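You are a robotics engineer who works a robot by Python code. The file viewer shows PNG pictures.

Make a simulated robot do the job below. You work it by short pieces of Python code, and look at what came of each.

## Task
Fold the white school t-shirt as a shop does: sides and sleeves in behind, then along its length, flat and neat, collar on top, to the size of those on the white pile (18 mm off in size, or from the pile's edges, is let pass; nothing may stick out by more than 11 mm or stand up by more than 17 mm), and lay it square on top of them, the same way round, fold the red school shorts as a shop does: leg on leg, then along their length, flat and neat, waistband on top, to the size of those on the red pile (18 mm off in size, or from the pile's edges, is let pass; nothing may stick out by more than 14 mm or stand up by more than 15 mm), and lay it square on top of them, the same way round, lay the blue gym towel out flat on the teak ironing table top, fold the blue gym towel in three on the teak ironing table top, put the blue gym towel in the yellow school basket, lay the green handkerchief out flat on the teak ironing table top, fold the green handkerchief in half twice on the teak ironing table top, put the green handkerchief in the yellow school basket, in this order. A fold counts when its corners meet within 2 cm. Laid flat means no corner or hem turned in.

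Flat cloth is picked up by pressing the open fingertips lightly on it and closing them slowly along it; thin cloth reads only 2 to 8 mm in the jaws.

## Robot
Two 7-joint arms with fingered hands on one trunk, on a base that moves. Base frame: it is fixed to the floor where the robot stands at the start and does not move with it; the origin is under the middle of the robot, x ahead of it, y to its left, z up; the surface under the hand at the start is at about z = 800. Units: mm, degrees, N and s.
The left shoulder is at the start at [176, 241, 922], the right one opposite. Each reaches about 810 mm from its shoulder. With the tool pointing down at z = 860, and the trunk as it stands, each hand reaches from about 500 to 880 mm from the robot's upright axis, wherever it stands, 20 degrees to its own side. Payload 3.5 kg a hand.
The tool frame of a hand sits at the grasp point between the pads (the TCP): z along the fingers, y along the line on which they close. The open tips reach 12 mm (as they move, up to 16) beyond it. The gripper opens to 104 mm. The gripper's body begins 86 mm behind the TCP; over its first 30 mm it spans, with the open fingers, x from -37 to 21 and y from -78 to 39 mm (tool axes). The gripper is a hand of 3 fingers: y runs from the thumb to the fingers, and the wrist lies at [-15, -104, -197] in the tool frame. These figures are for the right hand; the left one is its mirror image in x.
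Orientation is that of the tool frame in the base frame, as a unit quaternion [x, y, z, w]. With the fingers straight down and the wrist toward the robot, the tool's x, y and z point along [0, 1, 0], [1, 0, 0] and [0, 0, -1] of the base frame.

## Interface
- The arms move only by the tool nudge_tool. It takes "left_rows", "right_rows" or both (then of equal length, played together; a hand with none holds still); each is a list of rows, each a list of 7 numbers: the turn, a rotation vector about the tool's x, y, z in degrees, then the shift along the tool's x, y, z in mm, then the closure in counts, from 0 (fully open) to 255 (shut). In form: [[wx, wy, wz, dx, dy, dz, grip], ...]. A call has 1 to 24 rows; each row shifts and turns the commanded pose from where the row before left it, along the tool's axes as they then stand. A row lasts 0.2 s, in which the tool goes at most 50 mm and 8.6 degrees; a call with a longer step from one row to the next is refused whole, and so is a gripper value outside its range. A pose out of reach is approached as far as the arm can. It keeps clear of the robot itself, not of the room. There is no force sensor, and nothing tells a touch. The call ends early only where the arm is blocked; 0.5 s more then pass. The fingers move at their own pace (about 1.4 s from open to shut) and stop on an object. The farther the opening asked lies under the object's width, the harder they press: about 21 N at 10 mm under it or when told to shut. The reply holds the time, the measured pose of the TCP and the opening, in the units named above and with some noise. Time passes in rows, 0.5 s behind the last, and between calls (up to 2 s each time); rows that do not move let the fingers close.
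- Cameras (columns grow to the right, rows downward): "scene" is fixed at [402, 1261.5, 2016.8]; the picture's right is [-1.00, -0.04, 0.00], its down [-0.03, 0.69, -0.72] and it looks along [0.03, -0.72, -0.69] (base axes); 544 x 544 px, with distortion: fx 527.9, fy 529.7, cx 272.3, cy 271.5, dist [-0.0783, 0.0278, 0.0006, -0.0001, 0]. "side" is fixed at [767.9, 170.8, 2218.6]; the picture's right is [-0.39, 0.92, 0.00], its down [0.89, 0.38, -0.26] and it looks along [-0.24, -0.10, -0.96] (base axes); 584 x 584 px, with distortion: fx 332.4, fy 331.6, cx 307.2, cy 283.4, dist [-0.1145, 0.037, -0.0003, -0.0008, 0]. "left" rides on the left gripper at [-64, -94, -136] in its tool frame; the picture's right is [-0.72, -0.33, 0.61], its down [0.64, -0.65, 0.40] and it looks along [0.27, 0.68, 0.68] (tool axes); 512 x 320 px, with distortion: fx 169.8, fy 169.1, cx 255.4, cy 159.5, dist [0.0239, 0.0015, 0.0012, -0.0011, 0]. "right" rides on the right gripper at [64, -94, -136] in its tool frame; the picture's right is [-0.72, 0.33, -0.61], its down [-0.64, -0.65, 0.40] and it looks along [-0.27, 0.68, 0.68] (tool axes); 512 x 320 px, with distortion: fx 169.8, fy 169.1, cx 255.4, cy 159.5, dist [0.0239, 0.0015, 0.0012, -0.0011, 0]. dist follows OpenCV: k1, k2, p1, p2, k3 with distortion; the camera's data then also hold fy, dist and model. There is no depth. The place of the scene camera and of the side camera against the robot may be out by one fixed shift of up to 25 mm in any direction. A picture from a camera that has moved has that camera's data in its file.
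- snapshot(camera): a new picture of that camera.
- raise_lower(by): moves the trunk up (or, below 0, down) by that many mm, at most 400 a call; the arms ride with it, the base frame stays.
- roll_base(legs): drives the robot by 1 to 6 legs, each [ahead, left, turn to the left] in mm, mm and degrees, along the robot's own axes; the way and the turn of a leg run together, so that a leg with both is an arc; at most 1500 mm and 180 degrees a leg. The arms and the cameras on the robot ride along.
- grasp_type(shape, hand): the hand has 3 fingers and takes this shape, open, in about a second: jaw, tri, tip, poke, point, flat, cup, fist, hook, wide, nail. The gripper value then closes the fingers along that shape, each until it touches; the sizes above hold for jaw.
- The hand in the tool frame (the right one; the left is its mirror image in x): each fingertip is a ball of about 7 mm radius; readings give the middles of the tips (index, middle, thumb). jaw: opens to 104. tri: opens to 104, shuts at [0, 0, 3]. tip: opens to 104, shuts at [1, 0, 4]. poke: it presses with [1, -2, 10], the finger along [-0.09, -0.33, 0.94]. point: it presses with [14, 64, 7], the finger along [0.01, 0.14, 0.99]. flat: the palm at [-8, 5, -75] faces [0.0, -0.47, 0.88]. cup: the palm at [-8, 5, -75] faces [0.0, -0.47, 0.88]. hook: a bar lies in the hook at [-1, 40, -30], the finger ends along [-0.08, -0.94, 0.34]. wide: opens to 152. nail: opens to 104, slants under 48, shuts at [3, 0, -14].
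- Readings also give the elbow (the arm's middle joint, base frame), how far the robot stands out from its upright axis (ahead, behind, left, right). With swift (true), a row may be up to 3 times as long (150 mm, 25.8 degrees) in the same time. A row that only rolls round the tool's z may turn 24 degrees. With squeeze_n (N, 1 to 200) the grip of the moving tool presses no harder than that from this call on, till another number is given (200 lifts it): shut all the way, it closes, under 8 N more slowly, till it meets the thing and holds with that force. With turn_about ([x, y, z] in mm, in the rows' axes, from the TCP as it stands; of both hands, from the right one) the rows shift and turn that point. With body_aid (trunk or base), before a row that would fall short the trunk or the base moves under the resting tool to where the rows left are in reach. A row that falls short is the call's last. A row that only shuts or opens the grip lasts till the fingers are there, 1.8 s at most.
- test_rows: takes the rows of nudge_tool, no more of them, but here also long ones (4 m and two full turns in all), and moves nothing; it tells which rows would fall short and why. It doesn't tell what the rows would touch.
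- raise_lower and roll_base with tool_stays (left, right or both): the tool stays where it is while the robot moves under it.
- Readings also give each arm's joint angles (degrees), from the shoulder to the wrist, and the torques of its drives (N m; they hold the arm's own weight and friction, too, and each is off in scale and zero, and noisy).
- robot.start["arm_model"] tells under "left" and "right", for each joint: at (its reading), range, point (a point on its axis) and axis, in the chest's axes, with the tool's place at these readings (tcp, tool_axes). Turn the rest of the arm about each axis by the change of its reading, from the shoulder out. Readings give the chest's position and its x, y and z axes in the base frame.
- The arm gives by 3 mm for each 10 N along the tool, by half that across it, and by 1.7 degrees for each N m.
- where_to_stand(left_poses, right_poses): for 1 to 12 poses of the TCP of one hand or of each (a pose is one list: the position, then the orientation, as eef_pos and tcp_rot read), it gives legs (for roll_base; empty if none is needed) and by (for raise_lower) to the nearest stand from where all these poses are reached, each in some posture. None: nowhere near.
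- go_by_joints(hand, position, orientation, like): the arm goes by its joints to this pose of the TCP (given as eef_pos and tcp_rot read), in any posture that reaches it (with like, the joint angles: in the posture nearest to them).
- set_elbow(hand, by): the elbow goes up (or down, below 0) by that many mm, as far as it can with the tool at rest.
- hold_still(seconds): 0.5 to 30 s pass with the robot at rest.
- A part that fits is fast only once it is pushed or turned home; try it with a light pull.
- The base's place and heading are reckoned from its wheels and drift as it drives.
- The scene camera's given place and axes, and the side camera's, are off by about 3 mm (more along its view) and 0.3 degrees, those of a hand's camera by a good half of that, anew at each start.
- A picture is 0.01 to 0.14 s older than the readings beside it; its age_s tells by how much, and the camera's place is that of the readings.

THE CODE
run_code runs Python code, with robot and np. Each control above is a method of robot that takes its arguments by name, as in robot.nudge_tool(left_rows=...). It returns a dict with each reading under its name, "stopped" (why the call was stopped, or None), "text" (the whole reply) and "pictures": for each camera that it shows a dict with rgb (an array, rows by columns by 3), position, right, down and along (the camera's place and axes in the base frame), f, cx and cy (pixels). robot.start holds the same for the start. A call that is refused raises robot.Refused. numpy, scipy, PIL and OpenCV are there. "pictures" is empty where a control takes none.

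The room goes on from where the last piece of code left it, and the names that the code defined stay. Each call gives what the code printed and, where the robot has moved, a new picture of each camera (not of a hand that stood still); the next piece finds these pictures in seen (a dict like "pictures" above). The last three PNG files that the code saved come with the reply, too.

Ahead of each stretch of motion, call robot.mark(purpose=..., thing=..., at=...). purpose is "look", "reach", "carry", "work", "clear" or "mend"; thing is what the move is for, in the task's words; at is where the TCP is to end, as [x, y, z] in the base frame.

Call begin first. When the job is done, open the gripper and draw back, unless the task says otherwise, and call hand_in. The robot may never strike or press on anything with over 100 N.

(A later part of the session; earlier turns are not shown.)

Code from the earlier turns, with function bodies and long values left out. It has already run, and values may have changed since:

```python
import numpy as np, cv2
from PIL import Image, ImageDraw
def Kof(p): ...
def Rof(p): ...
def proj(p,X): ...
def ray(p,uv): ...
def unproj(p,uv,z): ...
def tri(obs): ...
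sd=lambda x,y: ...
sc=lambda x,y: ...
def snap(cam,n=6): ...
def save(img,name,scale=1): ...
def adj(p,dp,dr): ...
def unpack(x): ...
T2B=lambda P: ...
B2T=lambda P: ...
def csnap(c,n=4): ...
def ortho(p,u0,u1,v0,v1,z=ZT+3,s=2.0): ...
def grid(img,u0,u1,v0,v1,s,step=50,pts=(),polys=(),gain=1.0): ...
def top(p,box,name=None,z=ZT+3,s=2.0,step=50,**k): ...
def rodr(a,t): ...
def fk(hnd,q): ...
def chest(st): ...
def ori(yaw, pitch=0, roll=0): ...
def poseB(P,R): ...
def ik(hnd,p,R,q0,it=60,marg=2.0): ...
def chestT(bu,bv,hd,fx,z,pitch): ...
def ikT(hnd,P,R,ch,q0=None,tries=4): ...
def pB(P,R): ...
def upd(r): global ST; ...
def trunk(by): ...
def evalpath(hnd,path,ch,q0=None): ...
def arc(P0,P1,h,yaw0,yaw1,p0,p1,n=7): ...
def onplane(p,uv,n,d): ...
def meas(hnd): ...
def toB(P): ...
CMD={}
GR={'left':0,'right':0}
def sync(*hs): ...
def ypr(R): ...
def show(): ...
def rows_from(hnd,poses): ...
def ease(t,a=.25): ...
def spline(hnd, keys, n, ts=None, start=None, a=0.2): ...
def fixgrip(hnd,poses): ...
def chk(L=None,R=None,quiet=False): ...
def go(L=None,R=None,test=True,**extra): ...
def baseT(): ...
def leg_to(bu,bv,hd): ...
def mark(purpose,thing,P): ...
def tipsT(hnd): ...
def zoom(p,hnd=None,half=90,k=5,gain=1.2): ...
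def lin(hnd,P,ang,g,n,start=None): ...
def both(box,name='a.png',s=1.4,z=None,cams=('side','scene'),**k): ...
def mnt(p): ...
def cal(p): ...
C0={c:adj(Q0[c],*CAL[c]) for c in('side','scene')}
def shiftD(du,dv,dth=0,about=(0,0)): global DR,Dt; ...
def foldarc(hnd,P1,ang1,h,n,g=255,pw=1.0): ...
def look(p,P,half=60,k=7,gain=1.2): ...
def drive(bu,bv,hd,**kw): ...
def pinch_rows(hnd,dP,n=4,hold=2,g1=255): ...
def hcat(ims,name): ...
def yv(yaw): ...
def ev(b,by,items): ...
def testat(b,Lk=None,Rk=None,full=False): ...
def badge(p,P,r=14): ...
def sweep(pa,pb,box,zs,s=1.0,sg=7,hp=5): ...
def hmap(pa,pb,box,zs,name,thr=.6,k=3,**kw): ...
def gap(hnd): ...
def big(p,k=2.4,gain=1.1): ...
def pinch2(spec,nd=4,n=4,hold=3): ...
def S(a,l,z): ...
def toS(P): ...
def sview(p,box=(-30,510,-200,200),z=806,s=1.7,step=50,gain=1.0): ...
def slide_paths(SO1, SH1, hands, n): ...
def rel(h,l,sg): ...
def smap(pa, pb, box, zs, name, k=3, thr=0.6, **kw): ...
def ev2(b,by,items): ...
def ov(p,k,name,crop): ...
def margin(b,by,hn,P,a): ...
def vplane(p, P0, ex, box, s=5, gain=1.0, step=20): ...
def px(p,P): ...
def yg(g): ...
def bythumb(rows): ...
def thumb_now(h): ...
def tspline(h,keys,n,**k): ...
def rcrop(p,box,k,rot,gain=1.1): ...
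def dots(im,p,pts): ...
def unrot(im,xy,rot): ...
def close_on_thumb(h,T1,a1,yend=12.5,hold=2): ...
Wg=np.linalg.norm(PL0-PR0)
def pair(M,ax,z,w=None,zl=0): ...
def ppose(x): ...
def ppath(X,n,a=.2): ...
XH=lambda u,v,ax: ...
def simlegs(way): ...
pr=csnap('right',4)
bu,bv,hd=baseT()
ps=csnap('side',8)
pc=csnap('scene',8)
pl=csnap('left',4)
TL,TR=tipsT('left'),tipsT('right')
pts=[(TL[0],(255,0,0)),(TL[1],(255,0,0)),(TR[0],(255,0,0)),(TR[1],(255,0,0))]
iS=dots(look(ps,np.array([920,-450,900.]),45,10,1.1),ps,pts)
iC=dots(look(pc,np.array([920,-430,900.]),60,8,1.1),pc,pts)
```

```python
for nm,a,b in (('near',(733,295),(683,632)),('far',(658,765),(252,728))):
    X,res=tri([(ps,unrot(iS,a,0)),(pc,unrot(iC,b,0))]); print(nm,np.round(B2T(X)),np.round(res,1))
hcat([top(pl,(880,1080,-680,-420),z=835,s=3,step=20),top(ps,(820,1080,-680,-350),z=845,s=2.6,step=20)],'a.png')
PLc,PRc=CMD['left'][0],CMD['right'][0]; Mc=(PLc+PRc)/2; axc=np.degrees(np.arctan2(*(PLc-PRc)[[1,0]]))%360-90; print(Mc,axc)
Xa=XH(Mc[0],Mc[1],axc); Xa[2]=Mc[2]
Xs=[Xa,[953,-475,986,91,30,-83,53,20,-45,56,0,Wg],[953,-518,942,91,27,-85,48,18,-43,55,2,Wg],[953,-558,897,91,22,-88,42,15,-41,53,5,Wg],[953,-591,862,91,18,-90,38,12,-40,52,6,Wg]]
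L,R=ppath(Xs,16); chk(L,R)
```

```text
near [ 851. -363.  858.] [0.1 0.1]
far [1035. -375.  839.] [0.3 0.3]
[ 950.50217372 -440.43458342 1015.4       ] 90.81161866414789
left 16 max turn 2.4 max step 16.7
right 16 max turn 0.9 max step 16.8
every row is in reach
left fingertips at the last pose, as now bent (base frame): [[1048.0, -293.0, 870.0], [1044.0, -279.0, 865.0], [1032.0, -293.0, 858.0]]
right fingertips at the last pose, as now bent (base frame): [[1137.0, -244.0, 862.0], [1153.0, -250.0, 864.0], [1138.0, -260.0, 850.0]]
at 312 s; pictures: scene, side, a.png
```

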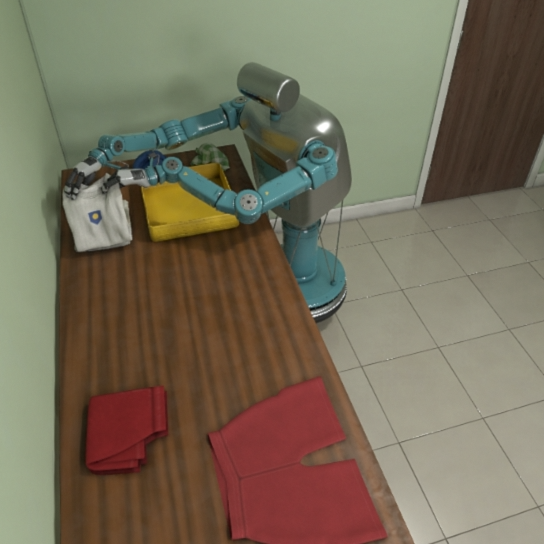

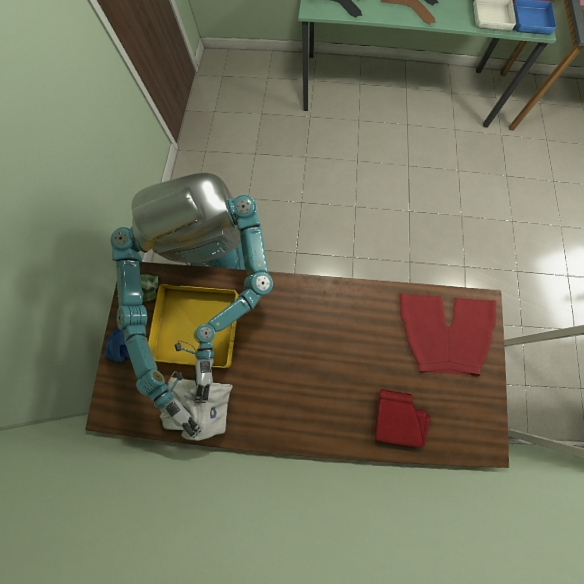

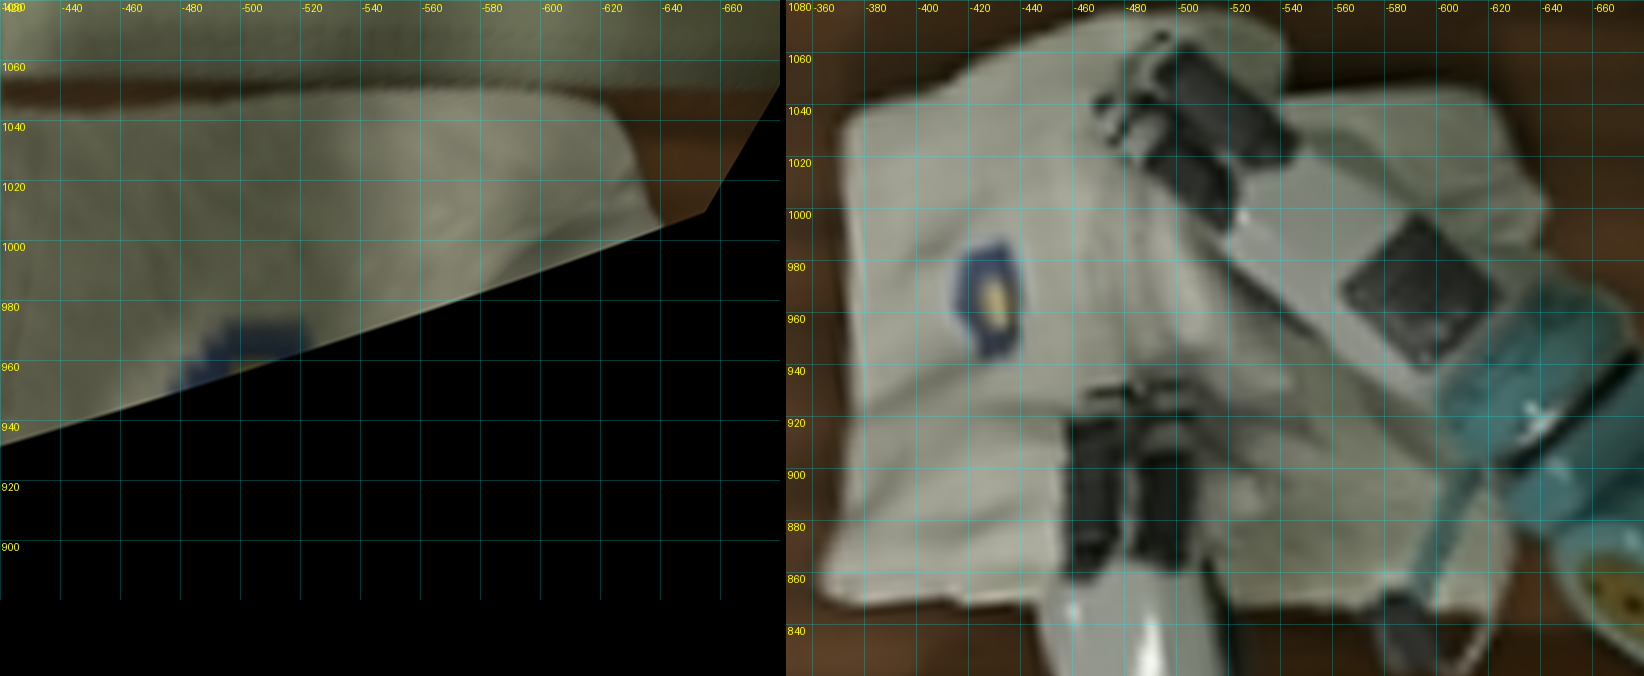

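```python
Xs=[Xa,[952,-476,996,91,30,-83,53,20,-45,56,0,Wg],[953,-522,950,91,27,-85,48,18,-43,55,2,Wg],[953,-560,904,91,22,-88,42,15,-41,53,4,Wg],[953,-580,878,91,19,-90,39,13,-40,52,5,Wg]]
L,R=ppath(Xs,15); chk(L,R)
mark('carry','white school t-shirt',(953,-591,862))
go(L,R); show(); print(gap('left'),gap('right'))
ps=csnap('side',8); pc=csnap('scene',8); pl=csnap('left',4); pr=csnap('right',4)
hcat([top(ps,(820,1080,-680,-350),z=860,s=2.6,step=20),look(pc,np.array([940,-500,860.]),45,10,1.1)],'a.png')
hcat([big(pl,1.9),big(pr,1.9)],'b.png')
```

```text
left 15 max turn 2.4 max step 16.3
right 15 max turn 0.8 max step 16.8
every row is in reach
left fingertips at the last pose, as now bent (base frame): [[1045.0, -283.0, 885.0], [1040.0, -268.0, 880.0], [1029.0, -283.0, 873.0]]
right fingertips at the last pose, as now bent (base frame): [[1133.0, -234.0, 877.0], [1150.0, -240.0, 880.0], [1134.0, -250.0, 866.0]]
left P [ 900.2 -581.   882.1] ypr [  1.1  39.  -19.1] w 0.1 meas-cmd [ 0.9 -0.1 -0.9] tips [[-7.0, 5.2, 5.1], [9.2, 5.3, 5.0], [1.0, -11.7, 4.1]] tipz [876.7 871.6 864.8]
     q [97.7, -16.1, -89.7, 47.5, 6.3, -40.9, 100.7] tau [12.52, -2.85, 4.67, 1.24, -0.42, 0.49, 0.04]
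right P [1004.7 -579.3  875.9] ypr [51.5 41.9 -8.5] w 0.1 meas-cmd [-2.  -0.3 -2.1] tips [[7.1, 3.5, 5.0], [-11.1, 4.3, 4.6], [2.3, -14.5, 3.8]] tipz [866.5 870.  856.2]
     q [77.9, 26.0, -29.7, 50.4, 88.4, -35.2, -57.3] tau [22.83, 1.14, 2.03, 5.33, 0.16, 1.25, 0.16]
17.0 18.8
at 316 s; pictures: scene, right, left, side, a.png, b.png
```

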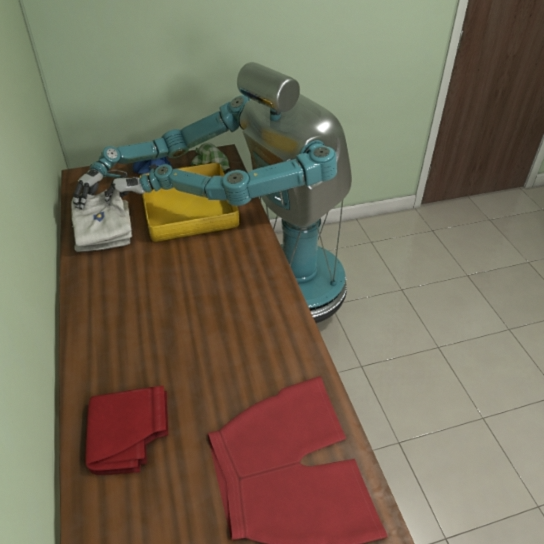

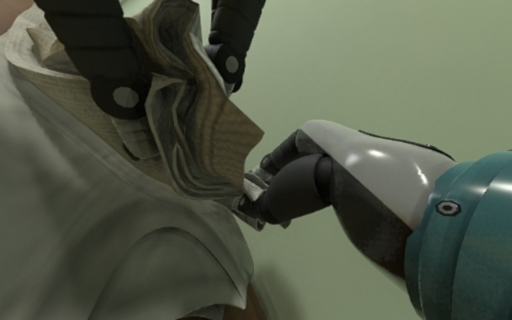

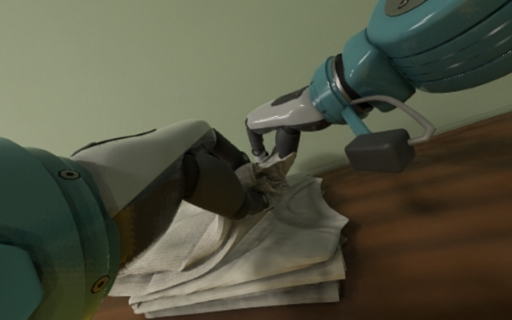

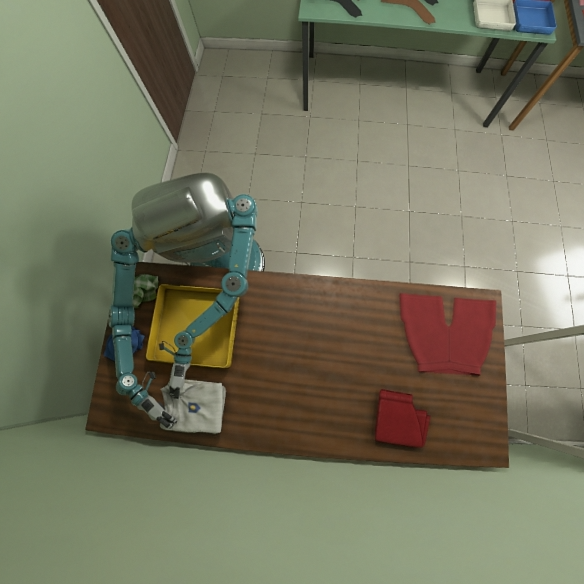

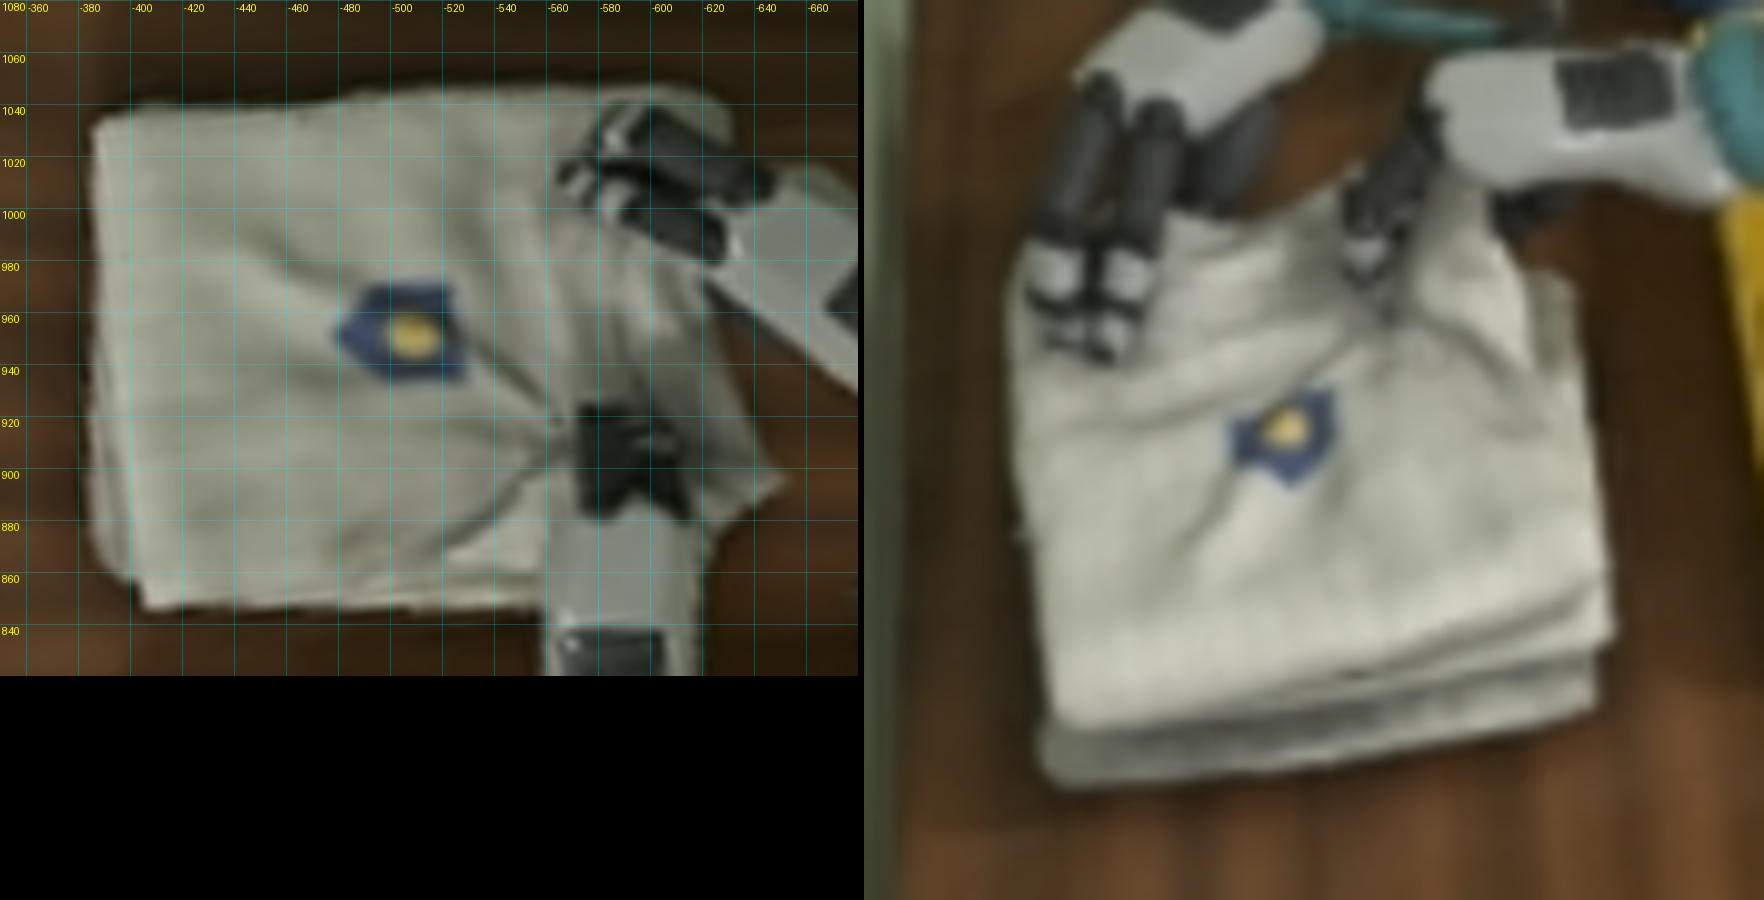

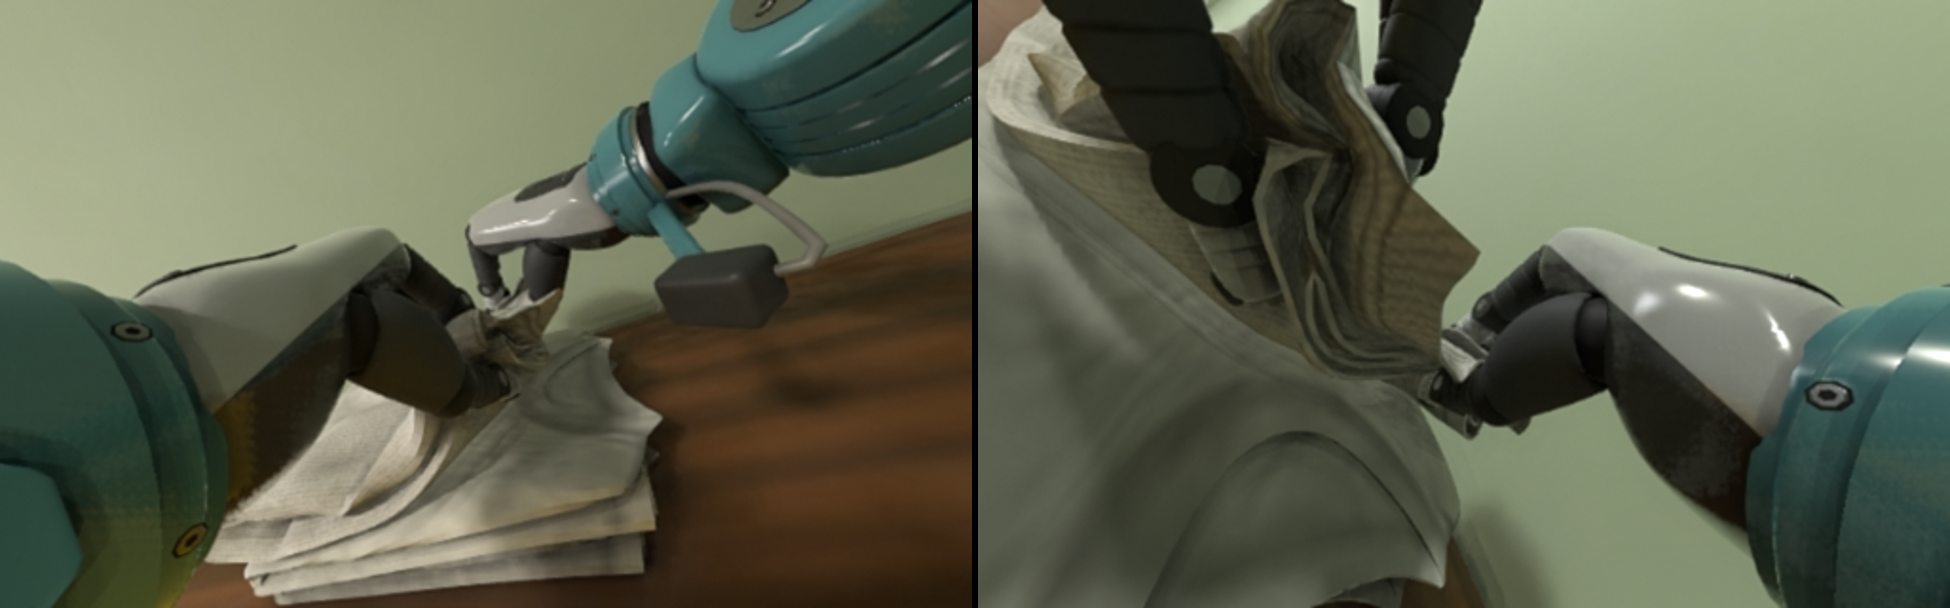

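```python
Xb=Xs[-1]; Xc=[952,-590.5,862,88,14,-84,39,10,-37,53,6,Wg]
L,R=ppath([Xb,Xc],4)
PL1,RL1,_=L[-1]; print(PL1,R[-1][0],ypr(RL1))
L+=[(PL1,RL1,255),(PL1+[-2,0,0],RL1,200),(PL1+[-8,0,1],RL1,165),(PL1+[-18,-1,4],RL1,165),(PL1+[-30,-2,9],RL1,165),(PL1+[-42,-3,16],RL1,165),(PL1+[-52,-3,26],RL1,165)]
chk(L,R)
go(L,R); show()
ps=csnap('side',8); pc=csnap('scene',8); pl=csnap('left',4); pr=csnap('right',4)
hcat([top(ps,(820,1080,-680,-350),z=860,s=2.6,step=20),look(pc,np.array([940,-500,860.]),45,10,1.1)],'a.png')
hcat([big(pl,1.9),big(pr,1.9)],'b.png')
```

```text
[ 898.25341451 -588.62312788  868.        ] [1005.74658549 -592.37687212  862.        ] [  4.18228027  37.50710261 -13.92175615]
left 11 max turn 1.9 max step 14.1
right 4 max turn 1.2 max step 6.5
Traceback (most recent call last):
  File "code157", line 5, in <module>
    chk(L,R)
    ~~~^^^^^
  File "code13", line 49, in chk
    t=robot.test_rows(**kw)['text']; print(t if not quiet or 'short' in t else '',end='\n' if not quiet or 'short' in t else ''); return 'short' not in t
      ~~~~~~~~~~~~~~~^^^^^^
Refused: give rows for one hand, or as many for the one as for the other
at 316 s; pictures: none, as the robot has not moved
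```

```python
go(L,R); show()
ps=csnap('side',8); pc=csnap('scene',8); pl=csnap('left',4); pr=csnap('right',4)
hcat([top(ps,(820,1080,-680,-350),z=860,s=2.6,step=20),look(pc,np.array([940,-500,860.]),45,10,1.1)],'a.png')
hcat([big(pl,1.9),big(pr,1.9)],'b.png')
```

```text
left P [ 847.1 -592.6  895. ] ypr [  3.9  37.5 -14.1] w 37.4 meas-cmd [ 0.8 -1.   1. ] tips [[-5.9, 25.6, 3.3], [10.5, 26.0, 4.1], [0.2, -27.1, 3.0]] tipz [902.  897.6 869.6]
     q [100.0, -11.6, -90.4, 67.3, 9.2, -60.2, 97.9] tau [13.02, -0.78, 6.06, 1.03, -0.71, 0.05, 0.05]
right P [1004.3 -592.1  862.2] ypr [51.3 45.2 -5.9] w 0.1 meas-cmd [-1.4  0.2  0.2] tips [[7.0, 4.4, 5.1], [-11.1, 4.7, 4.1], [2.1, -13.6, 4.2]] tipz [854.  856.8 842.4]
     q [74.4, 25.6, -24.0, 48.8, 95.4, -36.2, -66.1] tau [19.24, 2.59, 1.3, 5.0, -0.01, 0.45, 0.12]
at 318 s; pictures: scene, right, left, side, a.png, b.png
```

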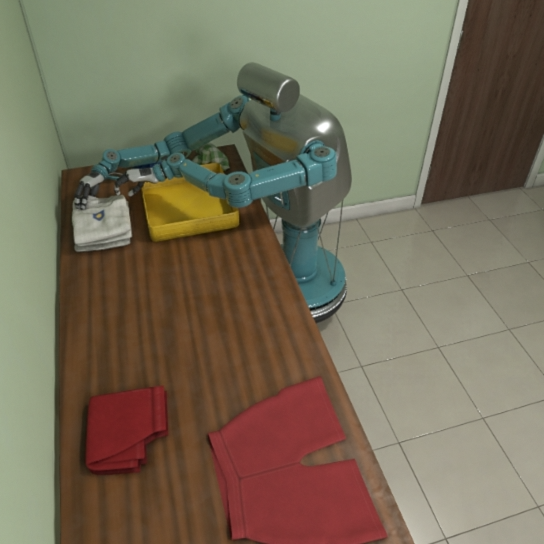

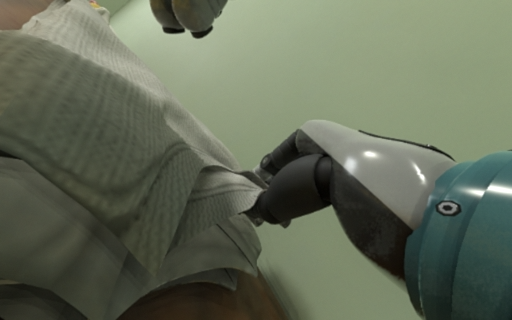

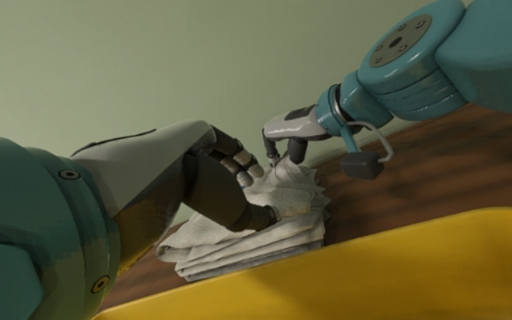

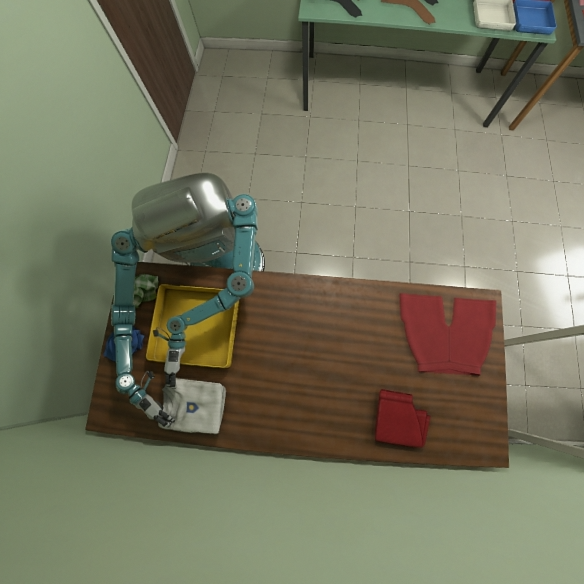

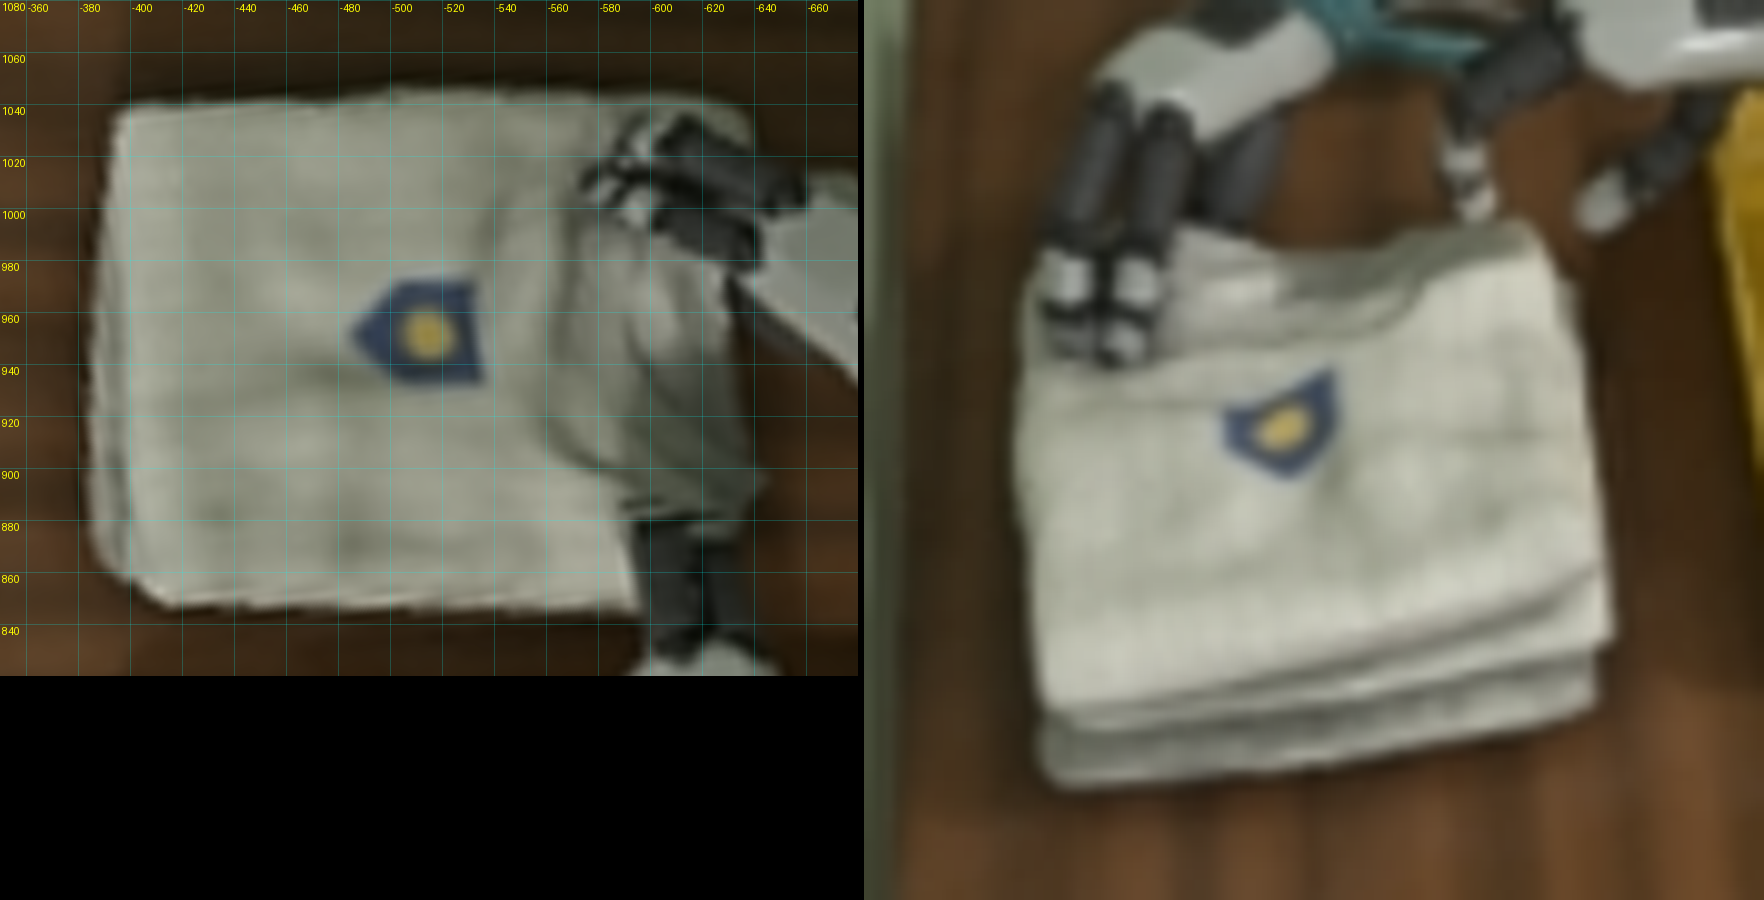

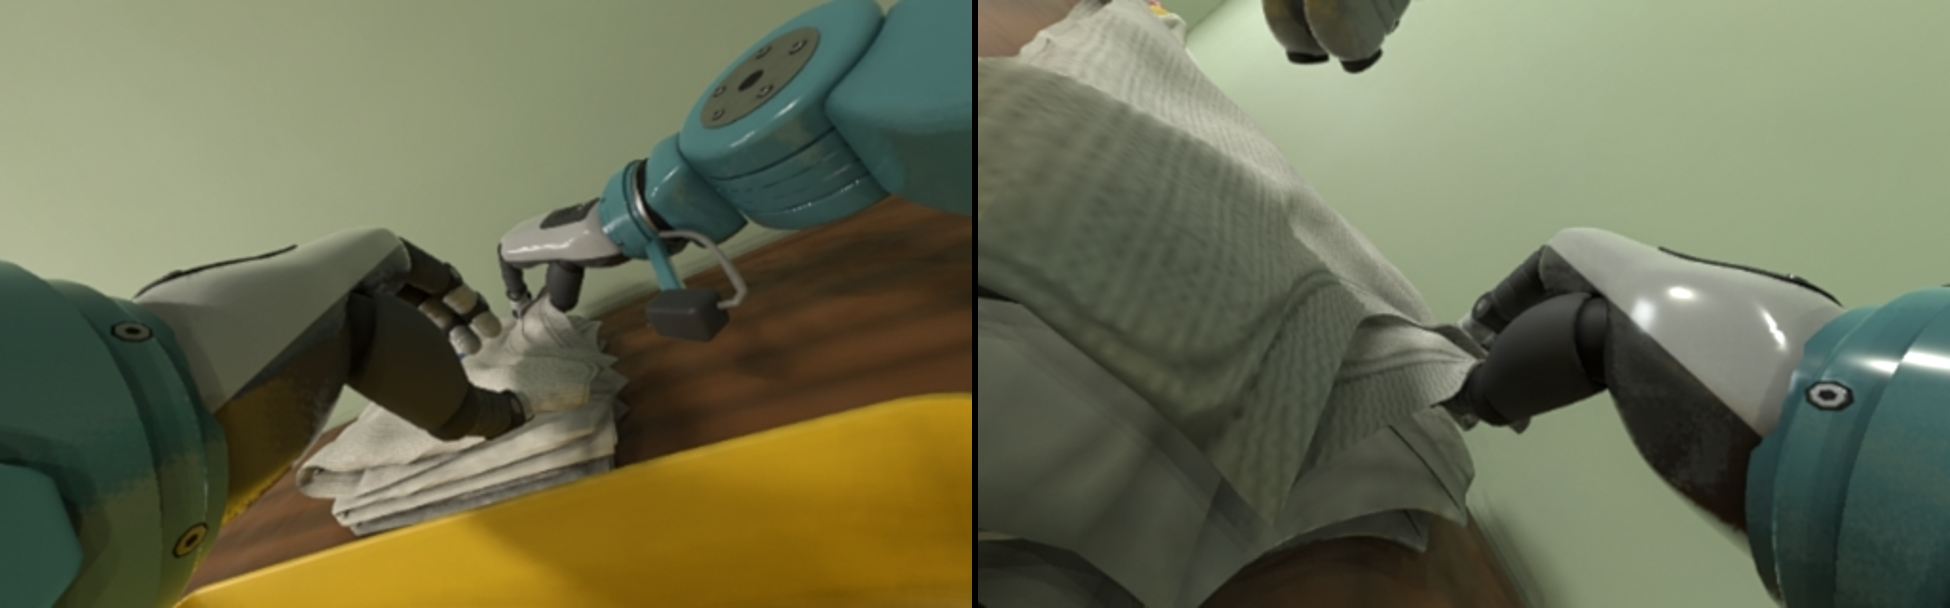

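```python
PR1,RR1=CMD['right']; yR=RR1[:,1]
Q=PR1+yR*12
R=[(PR1+yR*5,RR1,215),(Q,RR1,165),(Q+[0,-4,-1],RR1,165),(Q+[-1,-14,-1],RR1,165),(Q+[-2,-28,-1],RR1,165),(Q+[-3,-44,-1],RR1,165),(Q+[-5,-60,0],RR1,165),(Q+[-9,-74,6],RR1,165)]
cm=CMD['right']; CMD['right']=R[-1][:2]; GR['right']=165
R+=spline('right',[((985,-680,915),(48,38,-6),165),((960,-650,960),(45,28,-5),165)],7)
CMD['right']=cm; GR['right']=255
L=spline('left',[((850,-560,930),(-5,30,-8),165),((865,-480,950),(-15,22,0),165)],15)
chk(L,R)
mark('clear','white school t-shirt',R[-1][0])
go(L,R); show()
ps=csnap('side',8); pc=csnap('scene',8); pl=csnap('left',4); pr=csnap('right',4)
hcat([top(ps,(820,1080,-680,-350),z=858,s=2.6,step=20),look(pc,np.array([940,-500,860.]),45,10,1.1)],'a.png')
hcat([big(pl,1.9),big(pr,1.9)],'b.png')
```

```text
left 15 max turn 2.7 max step 14.0
right 15 max turn 3.4 max step 20.4
every row is in reach
left fingertips at the last pose, as now bent (base frame): [[997.0, -198.0, 956.0], [997.0, -181.0, 956.0], [948.0, -195.0, 937.0]]
right fingertips at the last pose, as now bent (base frame): [[1112.0, -316.0, 958.0], [1127.0, -325.0, 960.0], [1110.0, -333.0, 951.0]]
left P [ 865.1 -480.5  949.4] ypr [-15.1  21.9  -0. ] w 37.0 meas-cmd [ 0.1 -0.5 -0.6] tips [[-5.9, 25.6, 3.3], [10.5, 26.0, 4.1], [0.2, -27.1, 3.0]] tipz [948.9 948.3 929.5]
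     q [113.7, 1.3, -88.0, 57.7, 65.5, -41.9, 34.0] tau [14.11, 1.4, 5.73, -0.2, -0.34, 0.66, 0.1]
right P [ 959.1 -651.3  961.4] ypr [45.1 28.1 -4.9] w 36.8 meas-cmd [-0.9 -1.3  1.4] tips [[6.3, 24.3, 3.8], [-10.6, 24.9, 3.6], [0.4, -26.5, 2.8]] tipz [961.9 963.8 939.5]
     q [85.3, 42.5, -38.1, 74.3, 68.3, -53.6, -12.1] tau [20.26, 1.34, 3.33, 3.23, 0.08, 1.06, 0.12]
at 322 s; pictures: scene, right, left, side, a.png, b.png
```

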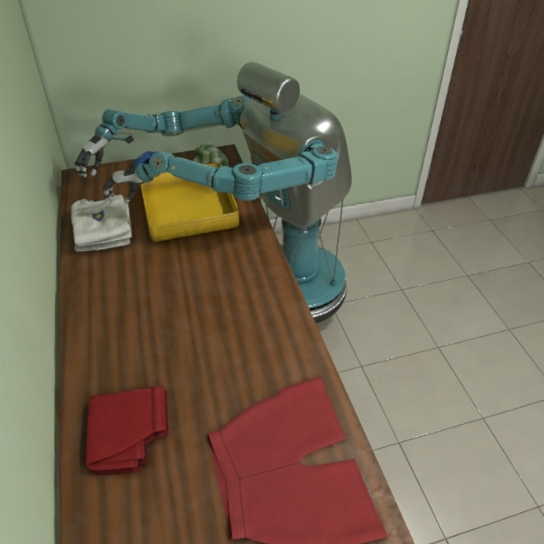

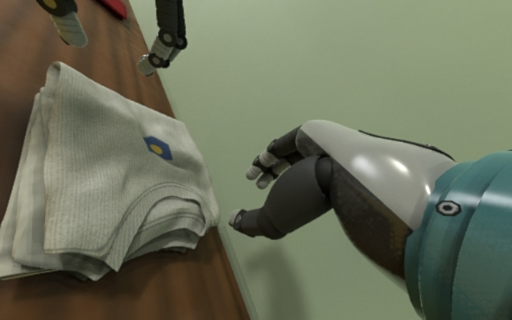

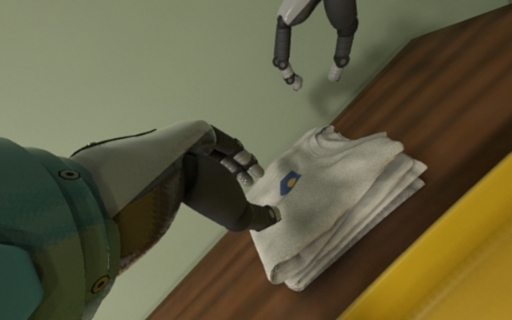

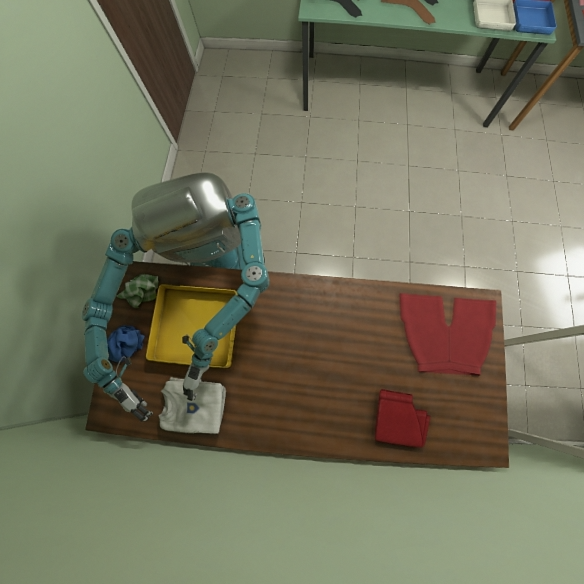

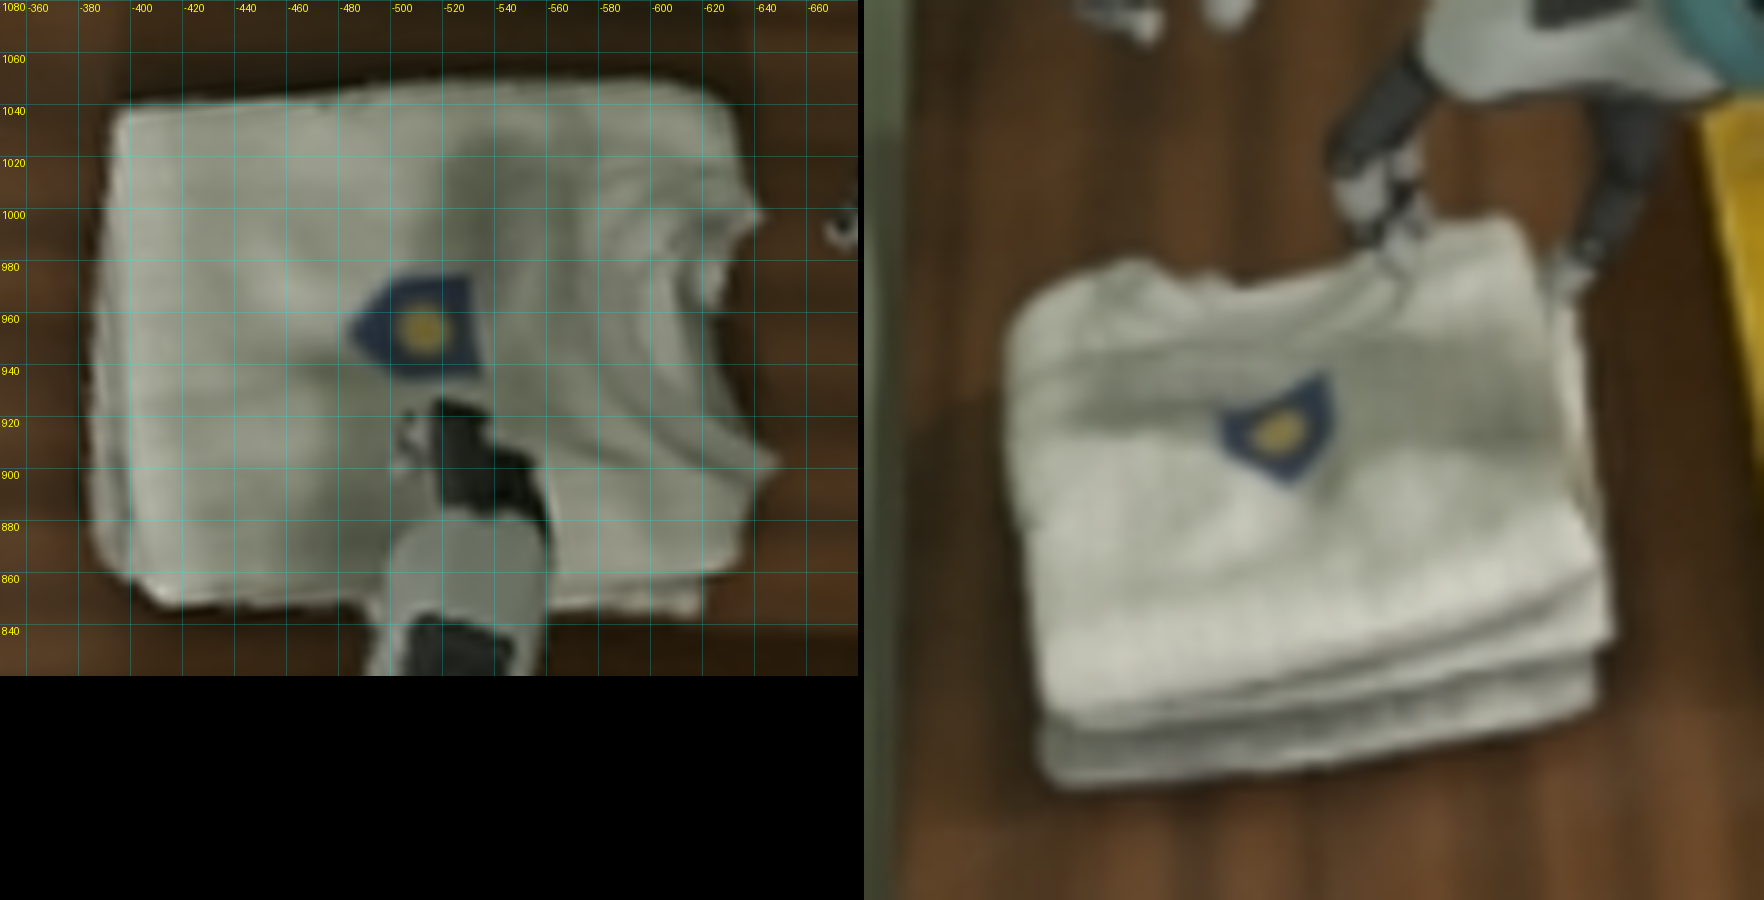

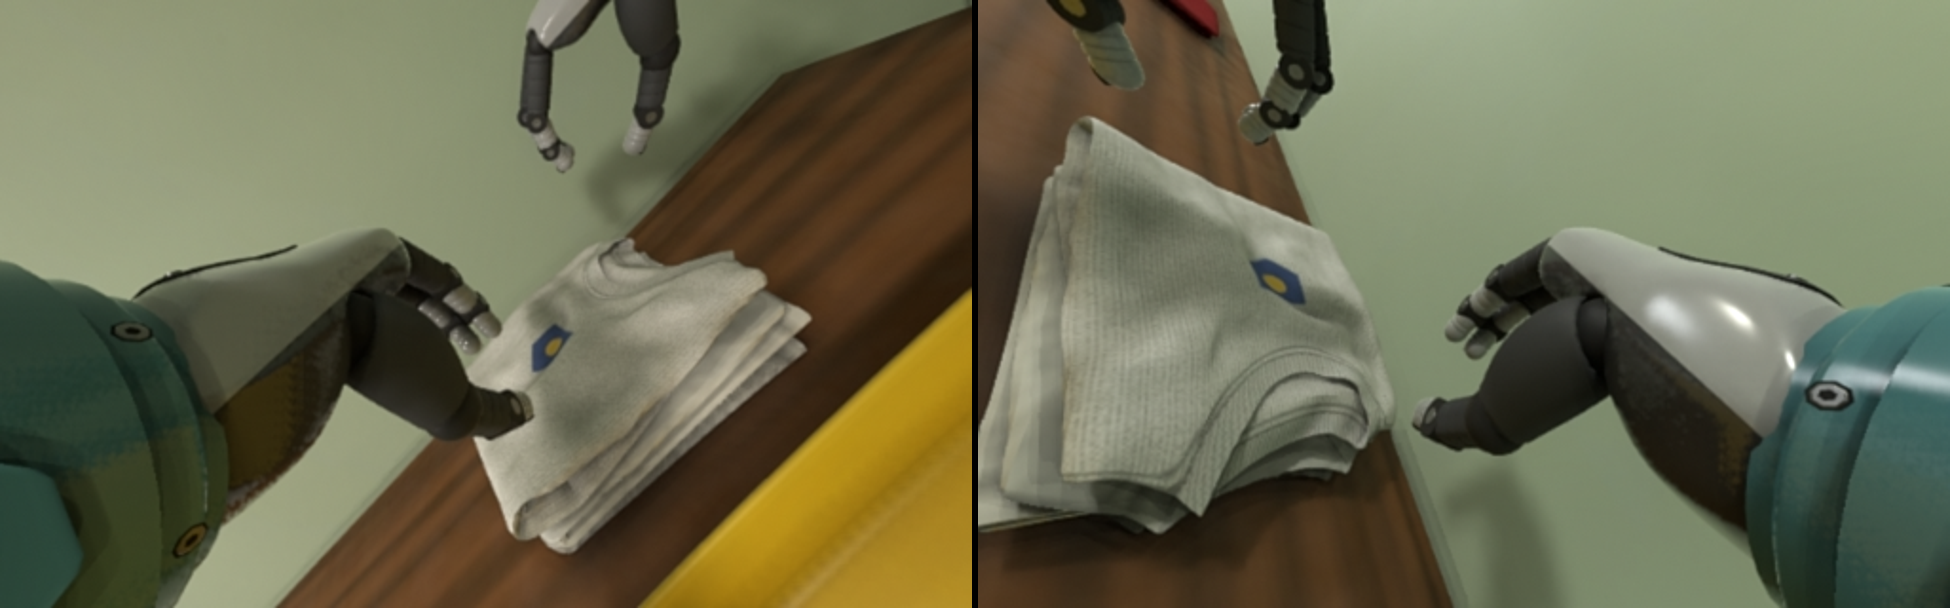

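```python
pl=csnap('left',10); pr=csnap('right',10); ps=csnap('side',12); pc=csnap('scene',12)
box=(830,1065,-665,-385); zs=np.arange(835,890,1.)
hcat([hmap(pl,pr,box,zs,None,k=3,hp=8,sg=7,thr=.5),hmap(ps,pr,box,zs,None,k=3,hp=10,sg=9,thr=.5)],'a.png')
hcat([top(pr,box,z=860,s=3,step=20,gain=1.3),top(pl,box,z=860,s=3,step=20,gain=1.3)],'b.png')
hcat([look(pr,np.array([930,-560,850.]),125,4,1.4).rotate(40,Image.BICUBIC),look(pl,np.array([900,-520,850.]),100,5,1.4).rotate(-40,Image.BICUBIC)],'c.png')
print(B2T(pl['position']),B2T(pr['position']))
```

```text
(picture shrunk)
[ 713.84047198 -506.31105481 1038.05864   ] [ 804.52572168 -705.26449746 1031.18568   ]
at 322 s; pictures: a.png, b.png, c.png
```

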